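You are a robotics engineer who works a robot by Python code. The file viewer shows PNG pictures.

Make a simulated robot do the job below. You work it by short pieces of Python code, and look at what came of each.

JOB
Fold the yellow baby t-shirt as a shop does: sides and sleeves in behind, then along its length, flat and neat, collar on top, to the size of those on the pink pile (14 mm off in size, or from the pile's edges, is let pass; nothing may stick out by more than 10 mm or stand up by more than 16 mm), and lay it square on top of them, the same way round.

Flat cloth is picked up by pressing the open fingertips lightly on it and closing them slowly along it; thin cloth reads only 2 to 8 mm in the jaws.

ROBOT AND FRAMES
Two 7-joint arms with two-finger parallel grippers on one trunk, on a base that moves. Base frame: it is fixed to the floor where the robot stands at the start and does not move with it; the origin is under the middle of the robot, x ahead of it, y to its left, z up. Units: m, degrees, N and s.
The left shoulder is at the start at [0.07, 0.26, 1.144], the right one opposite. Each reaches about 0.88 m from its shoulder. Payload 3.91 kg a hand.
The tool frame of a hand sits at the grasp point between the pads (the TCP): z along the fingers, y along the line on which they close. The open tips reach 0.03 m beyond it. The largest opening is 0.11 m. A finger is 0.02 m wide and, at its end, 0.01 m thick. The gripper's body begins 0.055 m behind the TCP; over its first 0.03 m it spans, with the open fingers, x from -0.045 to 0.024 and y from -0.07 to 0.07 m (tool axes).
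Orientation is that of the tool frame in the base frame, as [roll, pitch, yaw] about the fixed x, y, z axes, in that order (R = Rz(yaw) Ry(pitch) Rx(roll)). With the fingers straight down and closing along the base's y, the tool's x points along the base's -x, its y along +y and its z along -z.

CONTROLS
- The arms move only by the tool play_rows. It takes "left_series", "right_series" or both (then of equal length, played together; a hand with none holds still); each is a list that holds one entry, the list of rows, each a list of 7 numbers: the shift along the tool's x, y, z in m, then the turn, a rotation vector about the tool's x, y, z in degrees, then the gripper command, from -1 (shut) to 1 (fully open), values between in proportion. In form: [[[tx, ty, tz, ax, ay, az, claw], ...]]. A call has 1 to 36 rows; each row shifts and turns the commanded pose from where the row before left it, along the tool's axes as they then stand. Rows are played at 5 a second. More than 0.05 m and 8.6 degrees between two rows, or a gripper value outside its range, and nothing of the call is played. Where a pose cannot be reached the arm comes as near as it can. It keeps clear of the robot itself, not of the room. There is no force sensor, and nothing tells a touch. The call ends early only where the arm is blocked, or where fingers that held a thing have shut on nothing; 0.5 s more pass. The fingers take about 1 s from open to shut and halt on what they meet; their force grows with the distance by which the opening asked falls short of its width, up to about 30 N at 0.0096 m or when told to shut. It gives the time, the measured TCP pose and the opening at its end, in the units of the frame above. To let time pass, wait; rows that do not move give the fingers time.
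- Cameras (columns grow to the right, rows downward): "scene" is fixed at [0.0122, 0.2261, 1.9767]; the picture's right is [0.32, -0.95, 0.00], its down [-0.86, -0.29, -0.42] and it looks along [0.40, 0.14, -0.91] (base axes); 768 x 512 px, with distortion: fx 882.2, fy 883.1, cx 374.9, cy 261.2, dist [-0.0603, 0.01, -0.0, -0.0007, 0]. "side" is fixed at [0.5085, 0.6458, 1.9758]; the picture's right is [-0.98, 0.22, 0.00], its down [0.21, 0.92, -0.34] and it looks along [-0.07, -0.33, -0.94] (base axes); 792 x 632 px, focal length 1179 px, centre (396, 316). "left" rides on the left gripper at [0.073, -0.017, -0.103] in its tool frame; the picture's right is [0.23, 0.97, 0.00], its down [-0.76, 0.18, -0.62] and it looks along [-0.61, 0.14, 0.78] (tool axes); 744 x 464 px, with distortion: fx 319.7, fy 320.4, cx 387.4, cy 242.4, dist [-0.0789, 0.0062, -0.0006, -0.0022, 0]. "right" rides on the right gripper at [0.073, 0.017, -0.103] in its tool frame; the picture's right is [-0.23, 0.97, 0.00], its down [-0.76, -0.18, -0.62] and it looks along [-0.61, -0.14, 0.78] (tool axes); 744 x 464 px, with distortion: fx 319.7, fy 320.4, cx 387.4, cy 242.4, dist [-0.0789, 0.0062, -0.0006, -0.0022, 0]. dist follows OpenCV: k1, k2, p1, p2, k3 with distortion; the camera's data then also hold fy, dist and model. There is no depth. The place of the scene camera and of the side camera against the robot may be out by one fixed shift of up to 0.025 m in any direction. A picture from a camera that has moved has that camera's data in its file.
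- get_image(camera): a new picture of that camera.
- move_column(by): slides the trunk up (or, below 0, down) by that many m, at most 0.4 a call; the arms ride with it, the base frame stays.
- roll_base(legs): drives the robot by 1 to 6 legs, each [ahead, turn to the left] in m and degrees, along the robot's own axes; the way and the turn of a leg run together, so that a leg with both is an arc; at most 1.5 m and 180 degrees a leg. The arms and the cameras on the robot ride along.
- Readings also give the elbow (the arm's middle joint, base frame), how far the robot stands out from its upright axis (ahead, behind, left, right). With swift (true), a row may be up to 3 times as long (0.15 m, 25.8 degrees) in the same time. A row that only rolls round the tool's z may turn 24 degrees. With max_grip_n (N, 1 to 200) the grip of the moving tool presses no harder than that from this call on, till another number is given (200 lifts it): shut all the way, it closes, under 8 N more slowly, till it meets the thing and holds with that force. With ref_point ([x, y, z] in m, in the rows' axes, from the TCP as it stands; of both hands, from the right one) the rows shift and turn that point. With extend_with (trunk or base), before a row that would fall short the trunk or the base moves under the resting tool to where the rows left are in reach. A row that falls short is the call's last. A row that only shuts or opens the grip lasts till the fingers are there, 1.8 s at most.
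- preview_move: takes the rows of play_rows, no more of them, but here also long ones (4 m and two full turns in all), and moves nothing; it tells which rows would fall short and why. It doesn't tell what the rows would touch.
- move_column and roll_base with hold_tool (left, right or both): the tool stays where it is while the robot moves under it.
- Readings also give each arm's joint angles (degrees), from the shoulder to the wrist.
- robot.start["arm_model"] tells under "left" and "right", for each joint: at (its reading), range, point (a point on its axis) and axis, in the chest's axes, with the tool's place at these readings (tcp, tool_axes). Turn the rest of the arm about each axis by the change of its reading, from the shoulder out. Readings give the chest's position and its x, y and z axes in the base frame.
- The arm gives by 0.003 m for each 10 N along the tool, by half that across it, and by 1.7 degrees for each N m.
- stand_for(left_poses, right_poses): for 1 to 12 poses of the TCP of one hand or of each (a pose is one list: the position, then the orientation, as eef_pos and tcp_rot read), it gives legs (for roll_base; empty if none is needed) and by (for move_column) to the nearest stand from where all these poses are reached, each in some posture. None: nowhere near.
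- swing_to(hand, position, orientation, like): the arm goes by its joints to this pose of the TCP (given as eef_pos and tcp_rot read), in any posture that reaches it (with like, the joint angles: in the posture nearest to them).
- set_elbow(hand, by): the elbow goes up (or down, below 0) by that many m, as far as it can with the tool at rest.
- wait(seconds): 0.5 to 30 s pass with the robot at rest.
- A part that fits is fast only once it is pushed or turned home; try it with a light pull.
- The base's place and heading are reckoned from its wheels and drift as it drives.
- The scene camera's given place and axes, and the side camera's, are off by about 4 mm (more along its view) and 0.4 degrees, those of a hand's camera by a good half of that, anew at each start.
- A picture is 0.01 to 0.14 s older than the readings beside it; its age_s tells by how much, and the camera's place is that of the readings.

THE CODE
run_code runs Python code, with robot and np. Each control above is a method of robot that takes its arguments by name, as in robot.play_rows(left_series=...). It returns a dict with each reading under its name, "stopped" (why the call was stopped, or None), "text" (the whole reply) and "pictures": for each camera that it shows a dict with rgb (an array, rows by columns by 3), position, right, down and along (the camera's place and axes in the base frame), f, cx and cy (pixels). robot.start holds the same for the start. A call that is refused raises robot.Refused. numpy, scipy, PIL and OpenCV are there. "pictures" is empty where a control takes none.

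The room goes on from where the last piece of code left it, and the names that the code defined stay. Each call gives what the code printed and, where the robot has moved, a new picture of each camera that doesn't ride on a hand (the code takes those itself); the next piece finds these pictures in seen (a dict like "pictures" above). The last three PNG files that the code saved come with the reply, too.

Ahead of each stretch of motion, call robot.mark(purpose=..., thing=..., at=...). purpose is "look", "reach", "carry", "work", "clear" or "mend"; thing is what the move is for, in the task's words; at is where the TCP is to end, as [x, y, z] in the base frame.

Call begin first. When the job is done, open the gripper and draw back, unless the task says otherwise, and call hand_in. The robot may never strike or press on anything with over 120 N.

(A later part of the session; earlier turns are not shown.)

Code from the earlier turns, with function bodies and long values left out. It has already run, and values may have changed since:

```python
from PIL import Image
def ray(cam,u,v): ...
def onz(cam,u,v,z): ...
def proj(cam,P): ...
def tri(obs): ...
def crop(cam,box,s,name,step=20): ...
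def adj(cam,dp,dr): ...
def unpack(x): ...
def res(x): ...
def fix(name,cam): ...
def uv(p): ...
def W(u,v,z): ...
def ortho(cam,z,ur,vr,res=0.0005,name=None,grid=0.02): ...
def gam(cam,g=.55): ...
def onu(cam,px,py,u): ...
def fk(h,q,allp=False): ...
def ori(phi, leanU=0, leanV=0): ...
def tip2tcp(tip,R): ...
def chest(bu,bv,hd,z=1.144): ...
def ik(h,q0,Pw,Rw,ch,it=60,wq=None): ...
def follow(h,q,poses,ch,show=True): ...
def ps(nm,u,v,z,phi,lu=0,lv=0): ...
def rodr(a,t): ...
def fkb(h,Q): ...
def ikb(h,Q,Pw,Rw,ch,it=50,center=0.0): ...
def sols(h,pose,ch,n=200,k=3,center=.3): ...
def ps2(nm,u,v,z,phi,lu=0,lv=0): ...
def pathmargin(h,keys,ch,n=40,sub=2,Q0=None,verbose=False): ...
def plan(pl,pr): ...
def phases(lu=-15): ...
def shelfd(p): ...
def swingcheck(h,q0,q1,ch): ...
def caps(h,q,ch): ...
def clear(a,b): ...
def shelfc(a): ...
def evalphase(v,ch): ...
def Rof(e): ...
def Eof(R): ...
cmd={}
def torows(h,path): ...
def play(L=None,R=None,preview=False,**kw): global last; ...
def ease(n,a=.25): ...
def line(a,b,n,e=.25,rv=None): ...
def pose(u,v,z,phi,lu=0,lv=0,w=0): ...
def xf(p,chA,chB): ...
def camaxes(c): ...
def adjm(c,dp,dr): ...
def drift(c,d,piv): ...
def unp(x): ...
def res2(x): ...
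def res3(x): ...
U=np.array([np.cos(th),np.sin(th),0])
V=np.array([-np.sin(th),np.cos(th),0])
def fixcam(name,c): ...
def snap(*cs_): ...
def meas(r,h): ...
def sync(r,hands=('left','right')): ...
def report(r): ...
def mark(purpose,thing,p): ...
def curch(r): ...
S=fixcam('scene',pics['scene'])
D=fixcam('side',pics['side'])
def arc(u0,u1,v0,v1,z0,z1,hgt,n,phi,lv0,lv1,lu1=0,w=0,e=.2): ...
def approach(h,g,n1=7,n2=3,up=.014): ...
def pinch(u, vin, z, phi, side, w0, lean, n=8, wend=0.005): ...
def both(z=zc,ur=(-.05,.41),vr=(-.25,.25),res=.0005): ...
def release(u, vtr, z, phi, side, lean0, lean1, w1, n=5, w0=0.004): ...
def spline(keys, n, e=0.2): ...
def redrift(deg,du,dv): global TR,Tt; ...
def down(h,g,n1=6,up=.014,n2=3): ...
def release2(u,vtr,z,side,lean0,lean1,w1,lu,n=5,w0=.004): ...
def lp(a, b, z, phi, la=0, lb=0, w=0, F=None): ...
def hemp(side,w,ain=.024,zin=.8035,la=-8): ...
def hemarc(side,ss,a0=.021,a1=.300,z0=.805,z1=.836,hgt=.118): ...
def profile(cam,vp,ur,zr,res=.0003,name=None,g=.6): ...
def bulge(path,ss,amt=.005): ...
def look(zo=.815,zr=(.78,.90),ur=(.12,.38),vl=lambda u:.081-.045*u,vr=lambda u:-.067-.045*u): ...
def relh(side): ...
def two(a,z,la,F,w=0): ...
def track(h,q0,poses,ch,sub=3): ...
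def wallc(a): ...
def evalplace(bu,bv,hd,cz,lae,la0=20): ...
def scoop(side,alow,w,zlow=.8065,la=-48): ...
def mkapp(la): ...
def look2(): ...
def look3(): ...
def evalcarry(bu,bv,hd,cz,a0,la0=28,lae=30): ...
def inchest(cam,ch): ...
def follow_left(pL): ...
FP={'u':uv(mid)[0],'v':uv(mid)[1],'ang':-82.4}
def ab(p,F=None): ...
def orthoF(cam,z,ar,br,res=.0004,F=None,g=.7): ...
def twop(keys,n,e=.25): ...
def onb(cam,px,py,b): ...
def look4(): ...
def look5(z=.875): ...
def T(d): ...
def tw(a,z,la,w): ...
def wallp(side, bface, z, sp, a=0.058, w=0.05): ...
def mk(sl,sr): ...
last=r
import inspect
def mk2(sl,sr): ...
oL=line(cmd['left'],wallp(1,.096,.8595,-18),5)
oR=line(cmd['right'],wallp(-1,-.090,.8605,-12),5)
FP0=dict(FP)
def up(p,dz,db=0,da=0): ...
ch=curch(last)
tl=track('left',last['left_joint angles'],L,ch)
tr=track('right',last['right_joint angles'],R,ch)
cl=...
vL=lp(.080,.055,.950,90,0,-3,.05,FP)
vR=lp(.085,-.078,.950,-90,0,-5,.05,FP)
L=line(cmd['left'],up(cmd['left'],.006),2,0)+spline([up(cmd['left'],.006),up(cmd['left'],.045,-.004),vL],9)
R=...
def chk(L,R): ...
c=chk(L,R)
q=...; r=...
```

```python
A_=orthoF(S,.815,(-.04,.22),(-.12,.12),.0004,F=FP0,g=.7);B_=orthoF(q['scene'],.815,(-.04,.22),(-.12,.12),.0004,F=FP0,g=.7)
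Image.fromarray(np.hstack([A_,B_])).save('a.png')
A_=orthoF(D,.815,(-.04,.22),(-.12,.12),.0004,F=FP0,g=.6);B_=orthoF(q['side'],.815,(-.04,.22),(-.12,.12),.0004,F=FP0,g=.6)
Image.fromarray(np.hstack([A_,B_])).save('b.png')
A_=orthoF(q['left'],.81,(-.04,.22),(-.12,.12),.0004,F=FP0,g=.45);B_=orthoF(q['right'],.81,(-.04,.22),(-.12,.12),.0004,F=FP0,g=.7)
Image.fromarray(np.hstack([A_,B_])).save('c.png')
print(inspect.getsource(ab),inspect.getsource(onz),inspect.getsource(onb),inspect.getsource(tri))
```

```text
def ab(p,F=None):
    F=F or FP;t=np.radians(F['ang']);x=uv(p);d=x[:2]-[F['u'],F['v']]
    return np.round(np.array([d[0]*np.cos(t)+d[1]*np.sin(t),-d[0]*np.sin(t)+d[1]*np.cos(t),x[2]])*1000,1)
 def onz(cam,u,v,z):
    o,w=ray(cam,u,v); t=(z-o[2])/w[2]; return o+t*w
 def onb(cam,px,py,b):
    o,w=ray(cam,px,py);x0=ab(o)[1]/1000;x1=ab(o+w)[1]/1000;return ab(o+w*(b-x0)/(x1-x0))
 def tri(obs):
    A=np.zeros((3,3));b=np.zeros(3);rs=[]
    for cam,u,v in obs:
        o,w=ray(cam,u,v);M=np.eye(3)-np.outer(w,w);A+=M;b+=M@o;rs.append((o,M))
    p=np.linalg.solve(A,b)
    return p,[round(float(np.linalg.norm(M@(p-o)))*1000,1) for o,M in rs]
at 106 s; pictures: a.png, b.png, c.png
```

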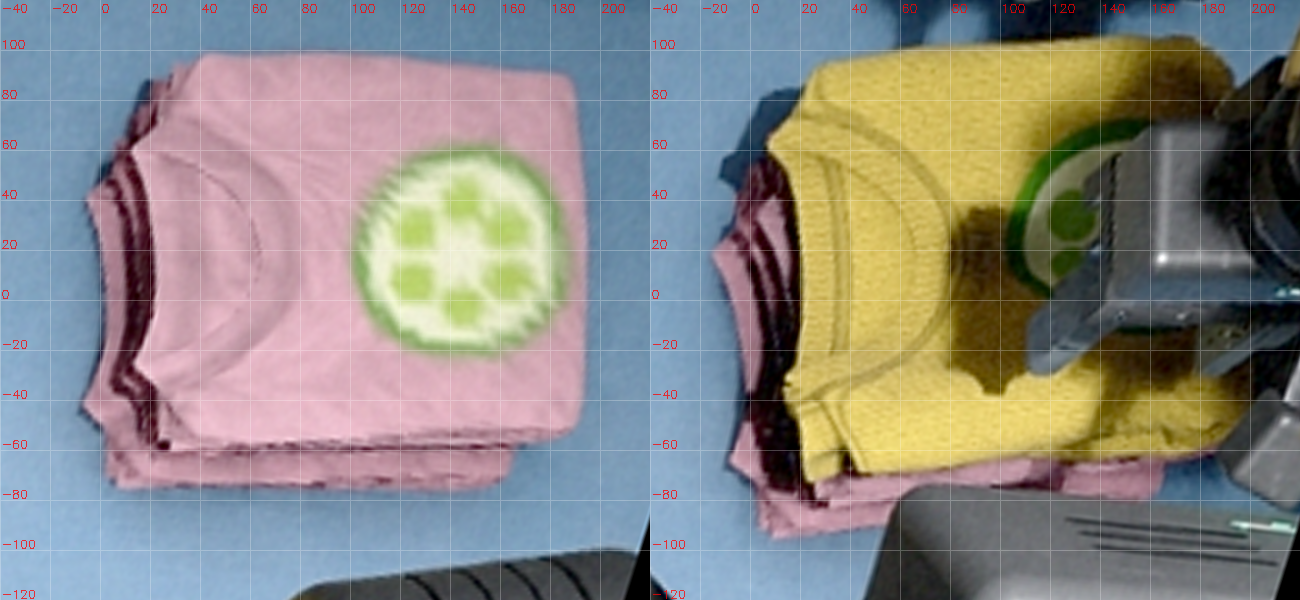

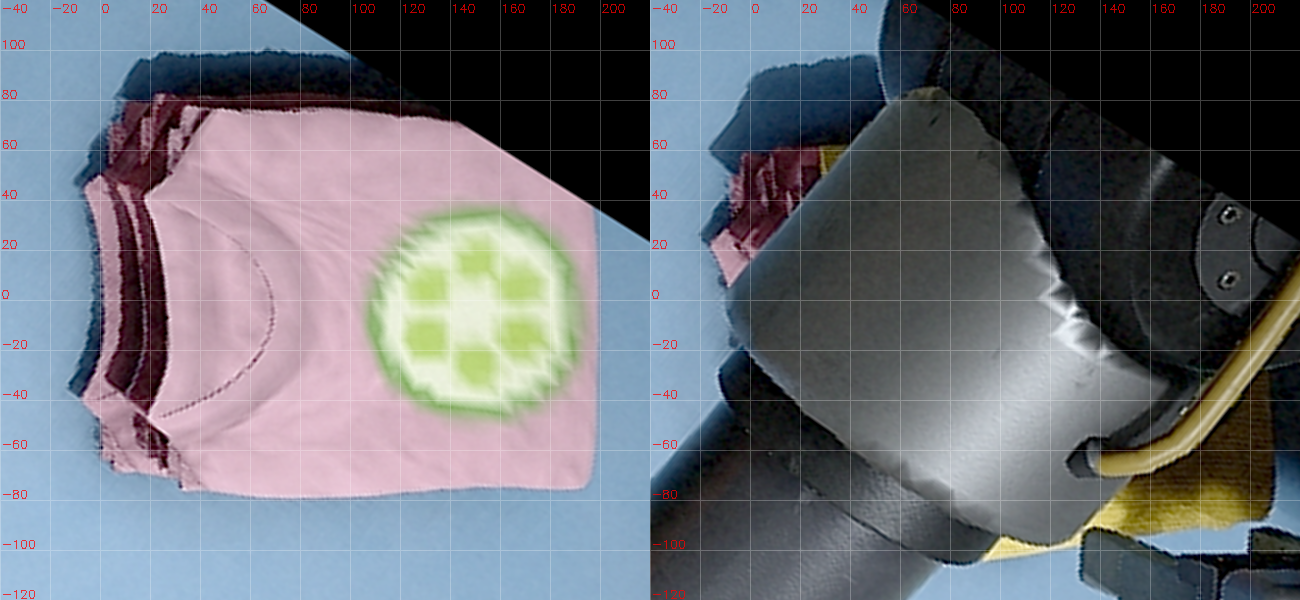

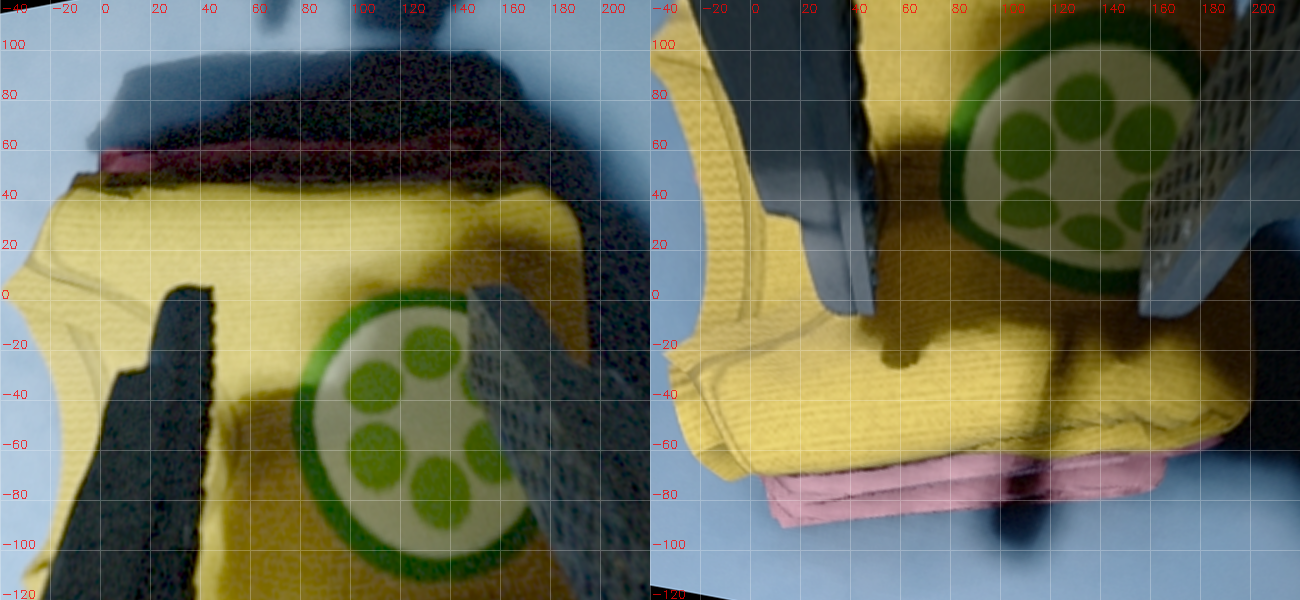

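```python
P0=np.array([(-5.5,39),(-7,-43),(7,-75),(158,-73),(164,-62)]);P1=np.array([(-15,18),(-8,-65),(9,-95),(160,-79),(165,-68)])
c0,c1=P0.mean(0),P1.mean(0);H=(P0-c0).T@(P1-c1);th=np.arctan2(H[0,1]-H[1,0],H[0,0]+H[1,1]);R2=np.array([[np.cos(th),-np.sin(th)],[np.sin(th),np.cos(th)]]);t2=c1-R2@c0
print(np.degrees(th),t2,np.round(P0@R2.T+t2-P1,1),'centre moved',R2@[87,0]+t2-[87,0])
def setFP(th,t2):
    t=np.radians(FP0['ang']);d=np.array([[np.cos(t),-np.sin(t)],[np.sin(t),np.cos(t)]])@t2/1000
    FP.update(u=FP0['u']+d[0],v=FP0['v']+d[1],ang=FP0['ang']+np.degrees(th))
setFP(th,t2);print(FP)
crop(gam(q['scene'],.8),(580,140,768,310),6,'a.png',10)
Image.fromarray(np.hstack([orthoF(q['scene'],.875,(-.04,.22),(-.11,.11),.0004,g=.8),orthoF(S,.855,(-.04,.22),(-.11,.11),.0004,F=FP0,g=.8)])).save('b.png')
Image.fromarray(np.hstack([orthoF(q[c],.875,(-.04,.22),(-.11,.11),.0004,g=g) for c,g in(('left',.55),('right',.7))])).save('c.png')
for c in q: print(c,ab(np.array(q[c]['position'])))
```

```text
5.374648500997606 [ -4.83068386 -21.11734168] [[ 1.  -0.8]
 [ 0.2  0.4]
 [ 0.2 -0.1]
 [-0.7  0. ]
 [-0.7  0.5]] centre moved [ -5.21317875 -12.96824303]
{'u': np.float64(0.1920887685917176), 'v': np.float64(-0.30866718391953324), 'ang': np.float64(-77.0253514990024)}
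left [  79.6  133.9 1088.7]
right [  58.3 -144.4 1071.4]
side [-550.3  165.9 1968.7]
scene [-449.7 -475.8 1970.2]
at 106 s; pictures: a.png, b.png, c.png
```

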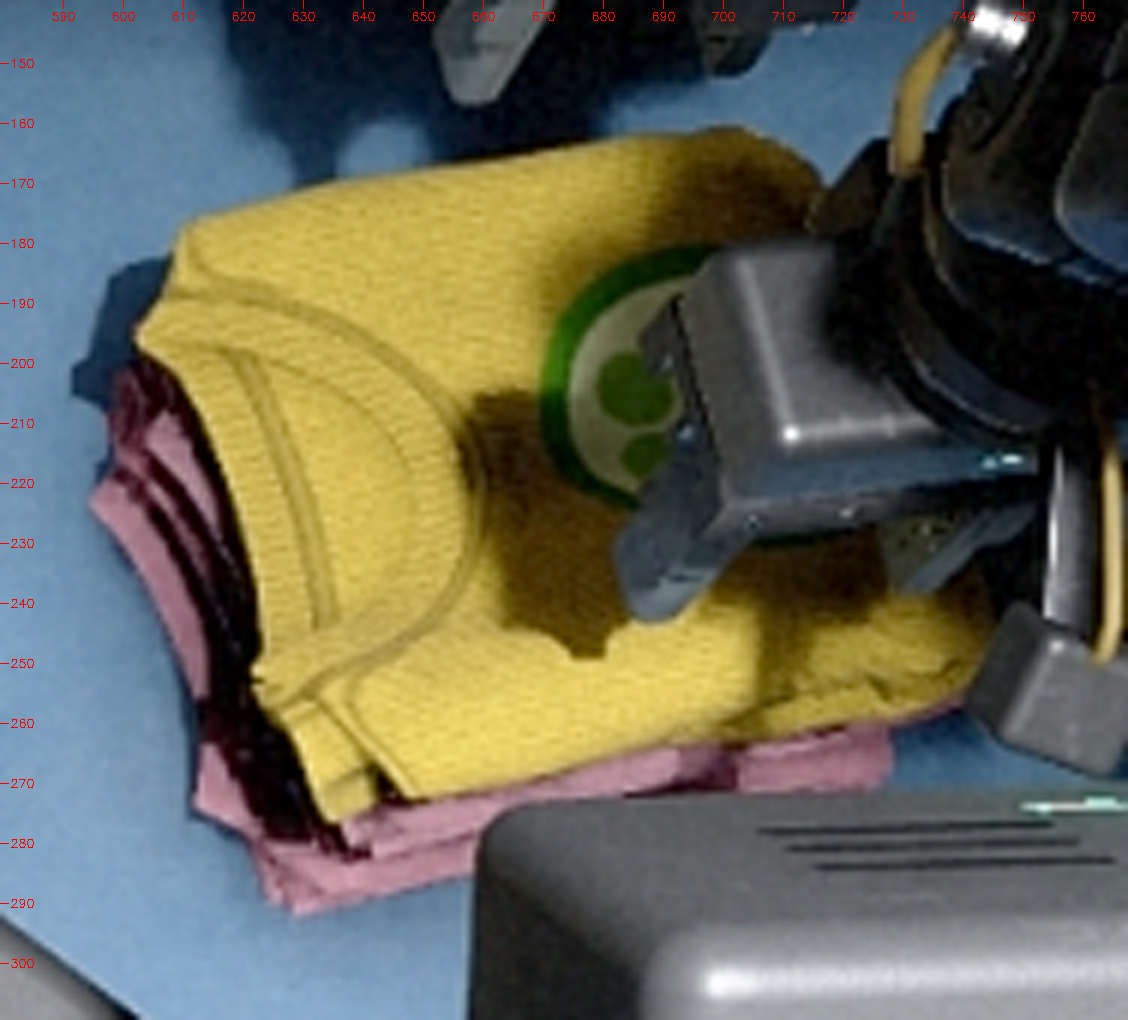

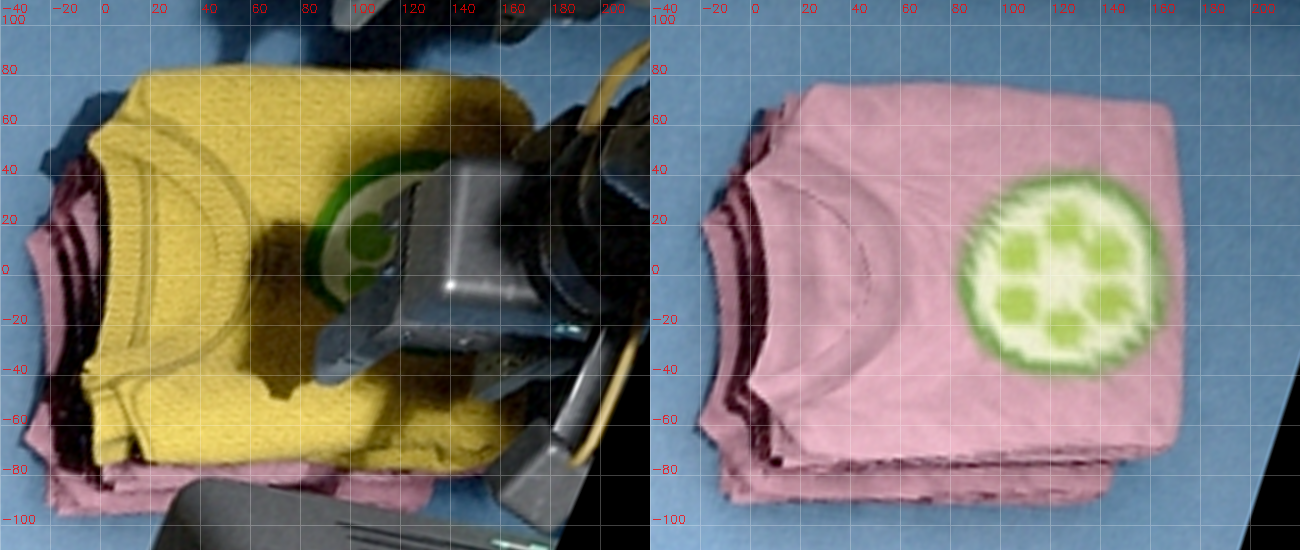

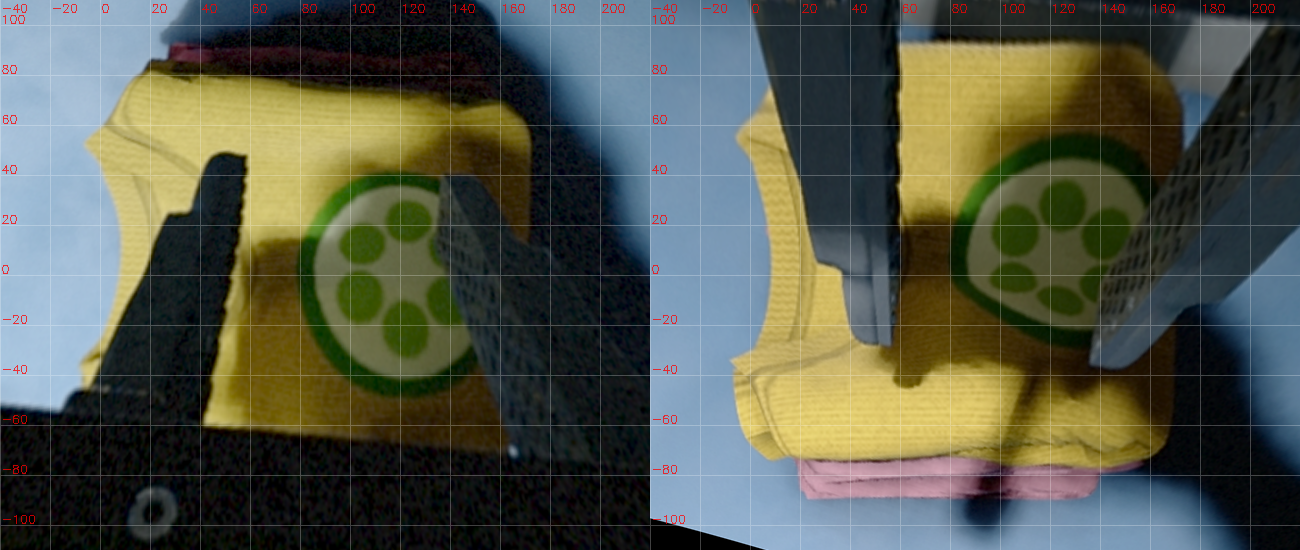

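```python
T({'far tip':[('scene',602.3,195.5),('left',242,145),('right',531.5,225.5)],
'near tip':[('scene',621.5,251),('left',252.5,249),('right',532,125)],
'dotA':[('scene',685,204),('left',394.5,213.5),('right',390,226)],
'dotB':[('scene',688,215.5),('left',390,235.5),('right',384,208.5)],
'dotC':[('left',420.5,205.5),('right',373,240.5)],
'dotD':[('left',409,250.5),('right',356.5,206.5)],
'near hem corner':[('scene',635,276.5),('right',503,70.5)],
'near shoulder':[('scene',648.5,272.5),('right',490,77.5)],
'far shoulder':[('scene',611,177.5),('left',270,107)],
'finger shadow':[('scene',678,249),('right',424.5,141)],
'shadow corner':[('scene',658,205.5),('left',343,207),('right',432,223)],
'crease':[('scene',724,253.5),('right',310,141)],
'pink top near corner':[('scene',641,281.5),('right',469,70)],
})
crop(gam(q['right'],.9),(255,40,545,220),5,'a.png',10)
crop(gam(q['left'],.45),(230,70,510,220),5,'b.png',10)
```

```text
far tip [ -5.1  53.7 876.6] [0.3, 0.3, 0.3]
near tip [ -7.3 -35.  876. ] [0.8, 0.5, 0.4]
dotA [104.9  14.3 878.6] [0.5, 0.8, 0.3]
dotB [103.2  -4.6 879.7] [0.7, 0.3, 0.5]
dotC [122.7  24.  879.1] [0.4, 0.4]
dotD [120.8 -15.5 882.9] [0.6, 0.6]
near hem corner [  4.2 -70.4 863.2] [1.0, 1.0]
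near shoulder [ 16.6 -75.5 881.9] [1.0, 1.0]
far shoulder [ 16.   79.9 876.3] [1.3, 1.3]
finger shadow [ 61.1 -57.7 898.7] [0.6, 0.6]
shadow corner [ 67.8  18.5 882.4] [2.7, 2.4, 4.7]
crease [131.4 -70.7 878.1] [0.2, 0.2]
pink top near corner [ 20.4 -69.4 837.9] [1.8, 1.8]
at 106 s; pictures: a.png, b.png
```

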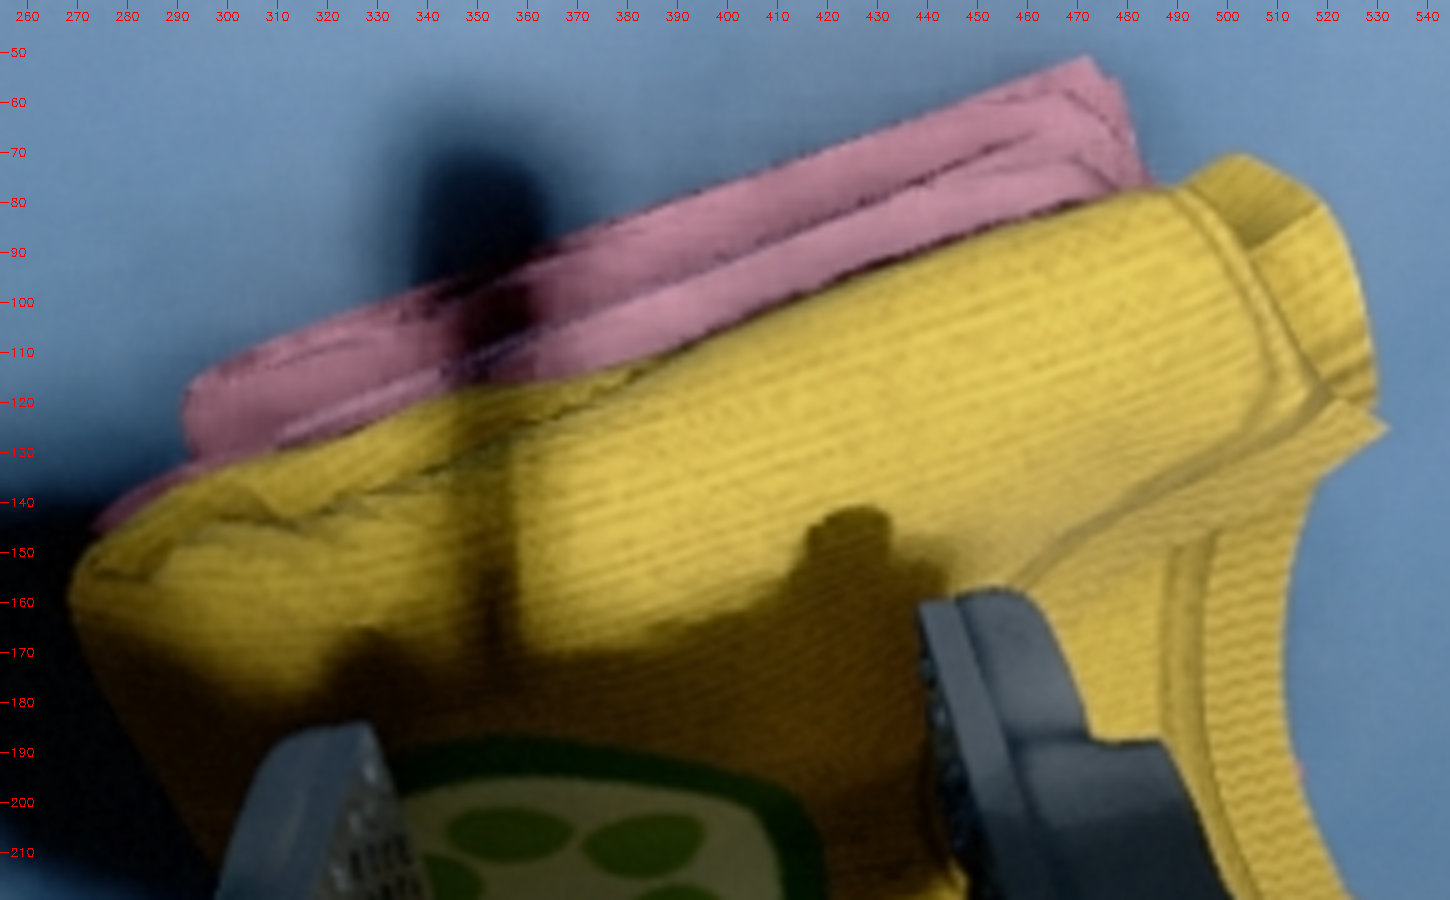

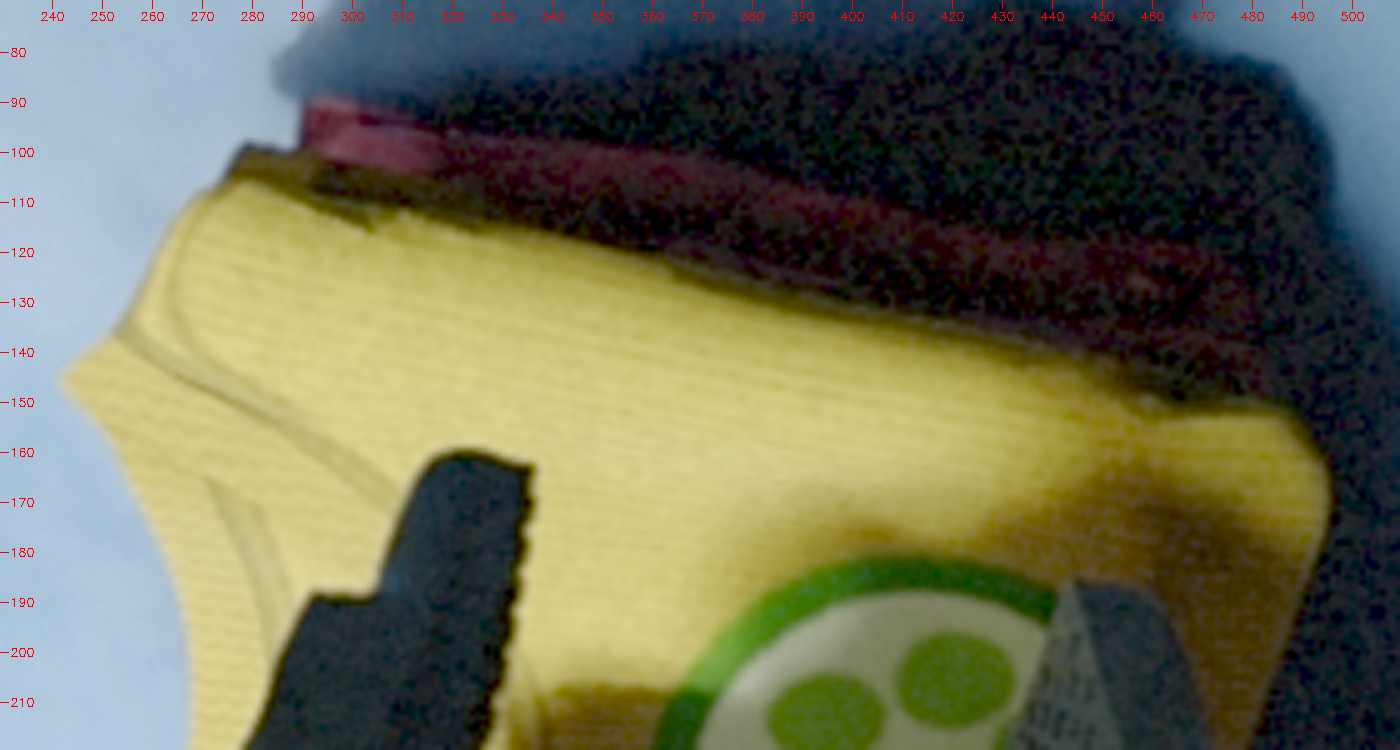

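```python
q106=q
k1=lp(.080,-.057,.912,-90,0,-5,.072,FP);k2=lp(.080,-.057,.872,-90,0,-5,.072,FP)
R1=spline([cmd['right'],k1],5);R2=line(k1,k2,6)
r=play(None,R1+R2,preview=True);c=chk(None,R1+R2)
if 'every row' in r['text'] and c[0]>.012:
    mark('work','yellow t-shirt: pat it flat',k2)
    r=play(None,spline([cmd['right'],k1,k2],11));q=look5()
```

```text
every row is in reach
min clear/wall/margins [ 0.038  0.022 20.095  8.094]
t 108.8 stopped None chest z 1.144
left tip [ 277.9 -381.7  950.9] off [-1.1  1.1  0.8] ang [-0.1 -0.4 -0. ] open 0.0494 q [121.2, 22.6, -120.7, 104.6, -67.7, 20.5, 36.3] el [ 0.28 -0.15  1.32]
right tip [ 154.3 -398.5  873.7] off [-0.2  0.9  1.7] ang [-0.   0.1 -0.2] open 0.0704 q [110.2, -15.4, -111.6, 90.5, -59.6, 15.2, 144.7] el [-0.03 -0.56  1.26]
at 109 s; pictures: scene, side, a.png, b.png, c.png
```

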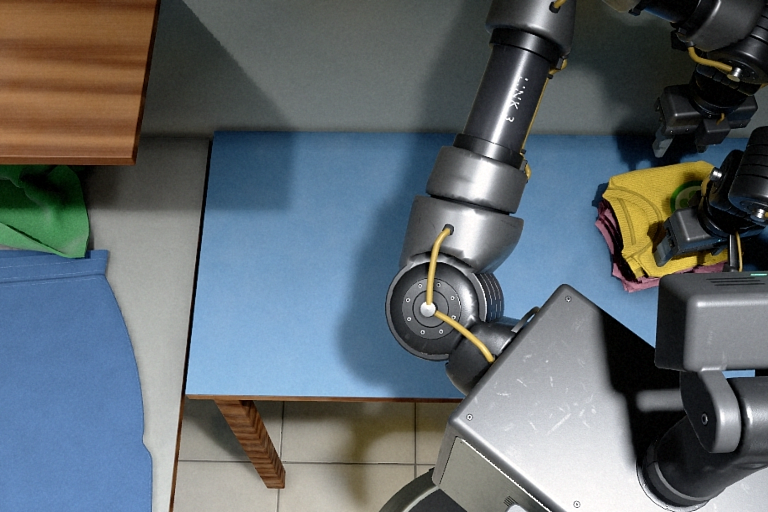

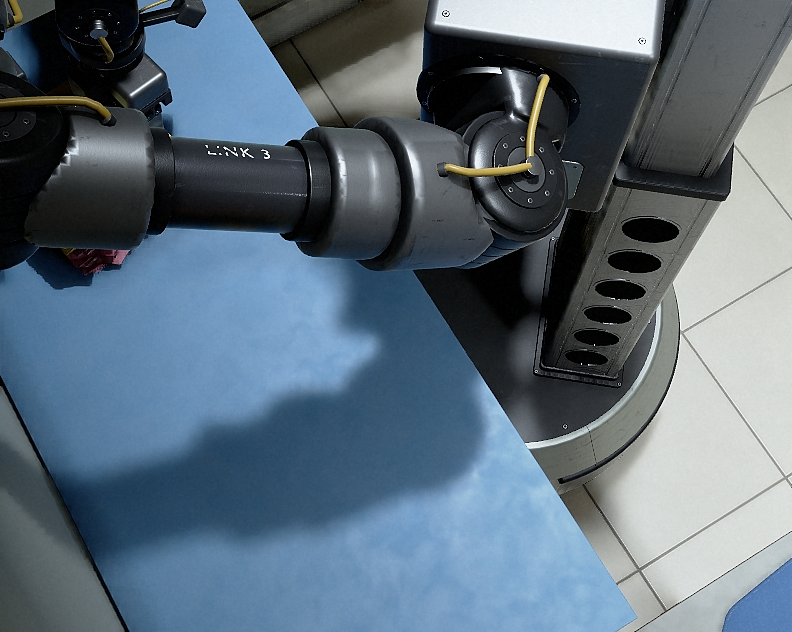

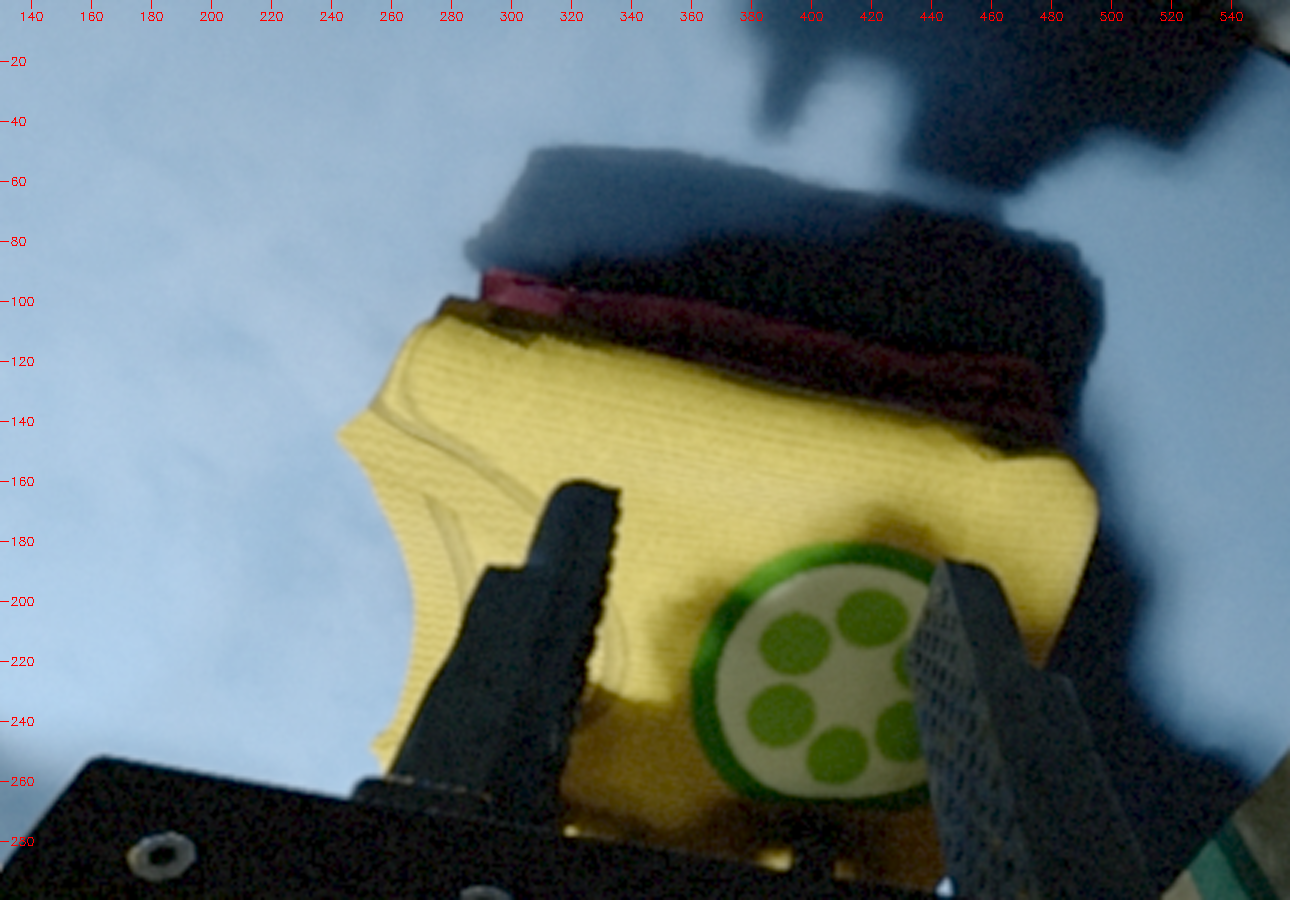

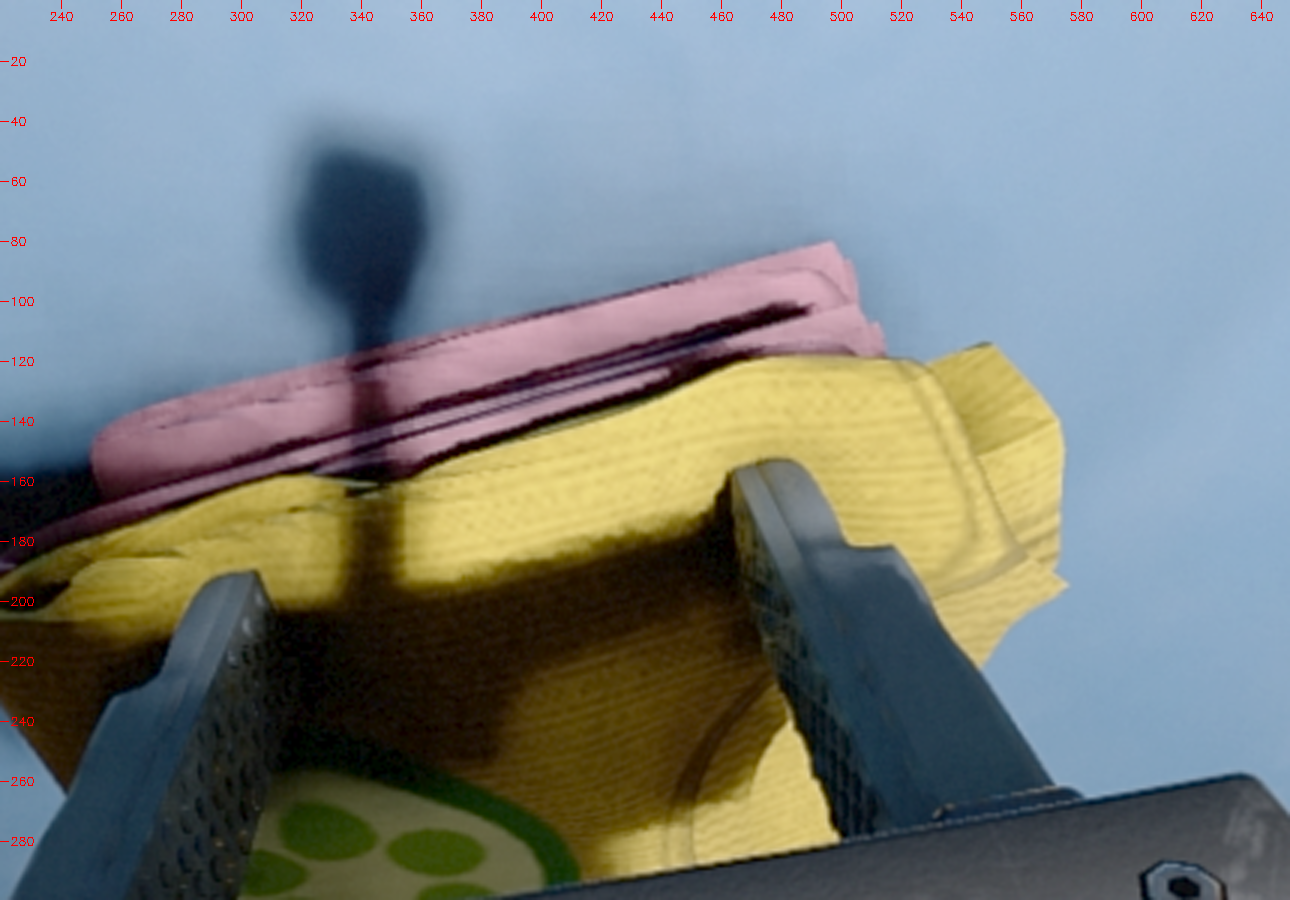

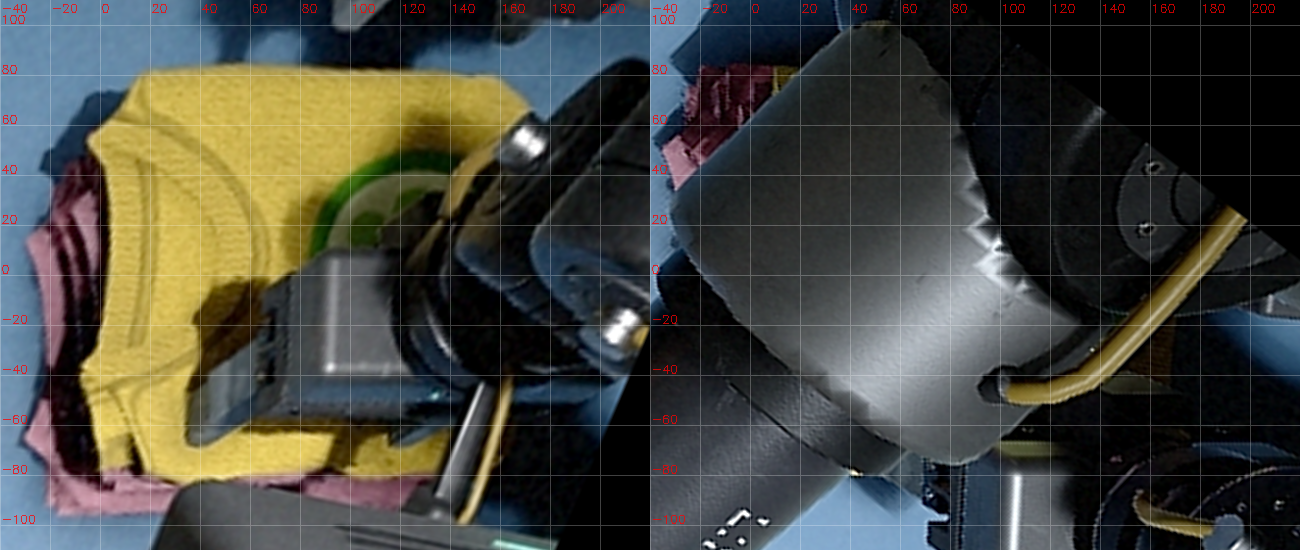

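```python
q109=q
k3=lp(.080,-.059,.930,-90,0,-5,.072,FP)
r=play(None,line(cmd['right'],k3,7));q=look5()
```

```text
t 111.0 stopped None chest z 1.1437
left tip [ 278.  -381.7  950.8] off [-0.9  1.   0.8] ang [-0.2 -0.3 -0. ] open 0.0494 q [121.3, 22.6, -120.7, 104.6, -67.7, 20.6, 36.3] el [ 0.28 -0.15  1.32]
right tip [ 152.4 -399.4  930.9] off [-0.1  0.5  0.9] ang [-0.   0.1 -0.2] open 0.0704 q [116.6, -13.8, -107.8, 91.5, -61.6, 21.1, 145.0] el [-0.05 -0.56  1.3 ]
at 111 s; pictures: scene, side, a.png, b.png, c.png
```

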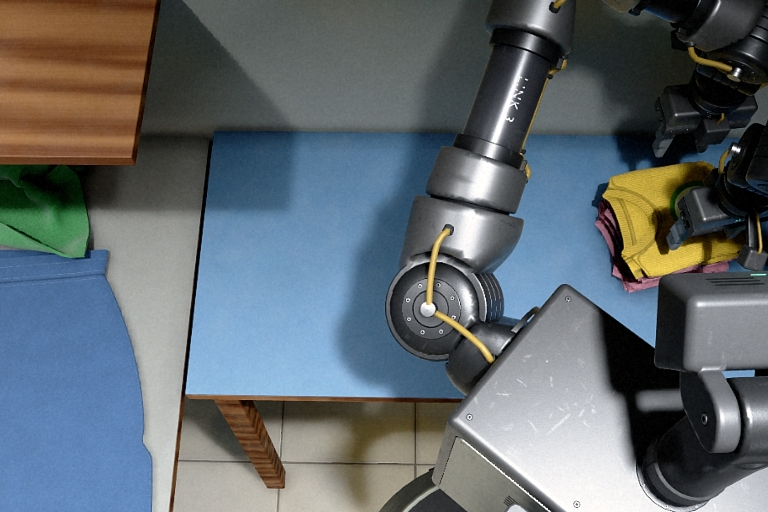

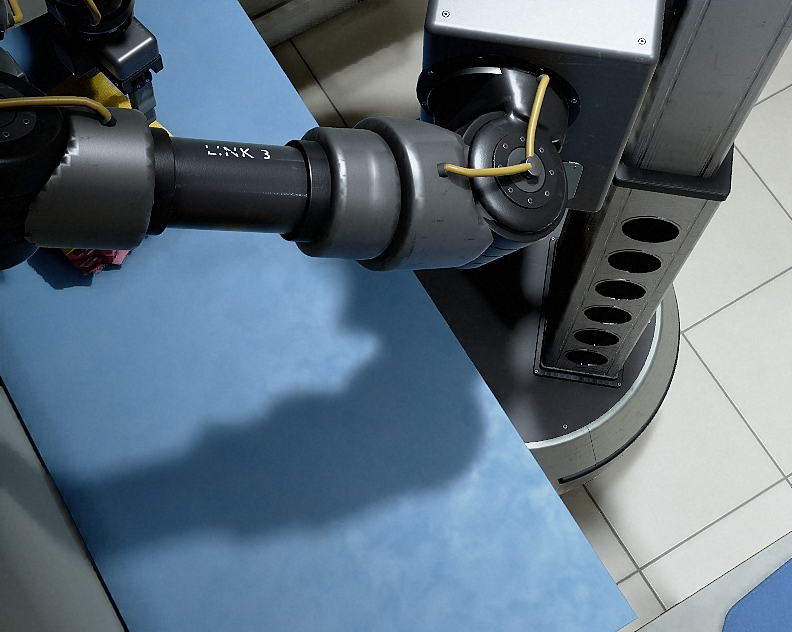

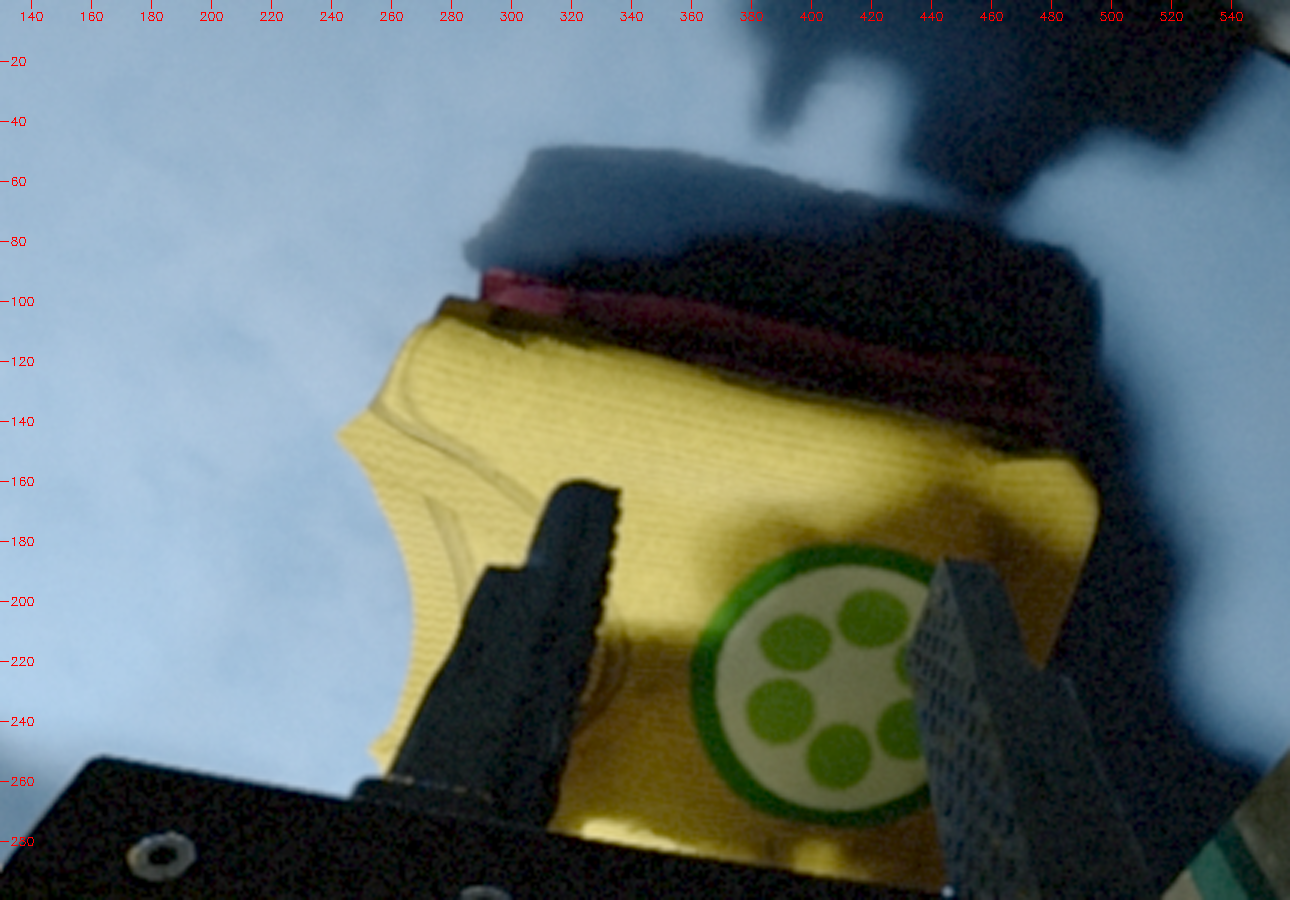

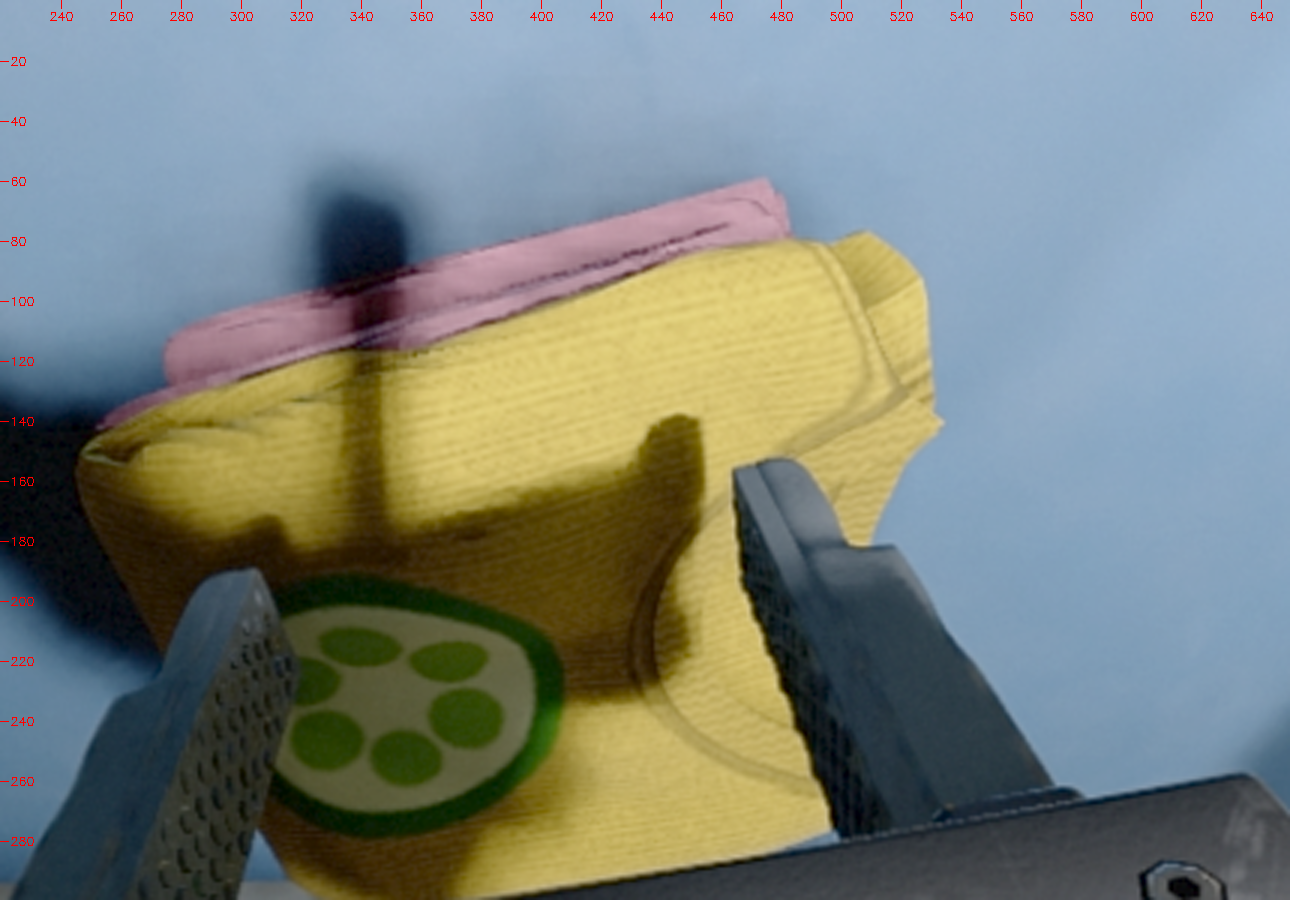

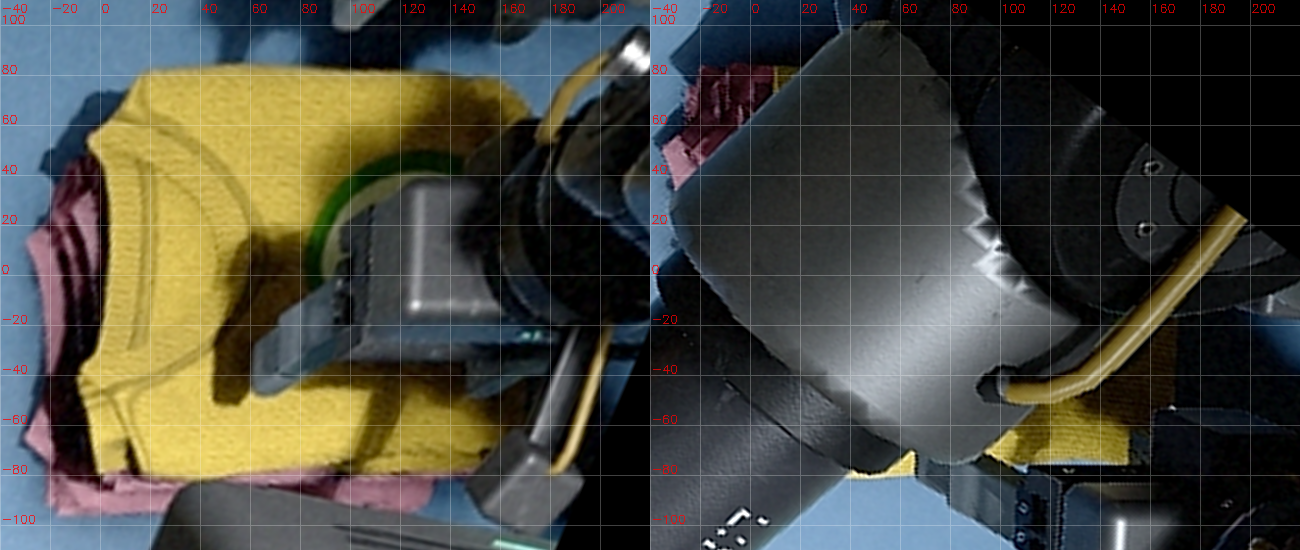

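```python
crop(gam(q['scene'],.8),(580,140,768,310),6,'a.png',10)
crop(gam(q['right'],.6),(235,50,545,250),4,'b.png',10)
def sweep(c1,c2,zs,ar,br,res=.0004):
    return np.vstack([np.hstack([orthoF(c,z,ar,br,res,g=.7) for c in (c1,c2)]) for z in zs])
Image.fromarray(sweep(q['scene'],q['right'],(.878,.886,.894),(-.02,.19),(-.095,.005),.0003)).save('c.png')
```

```text
at 111 s; pictures: a.png, b.png, c.png
```

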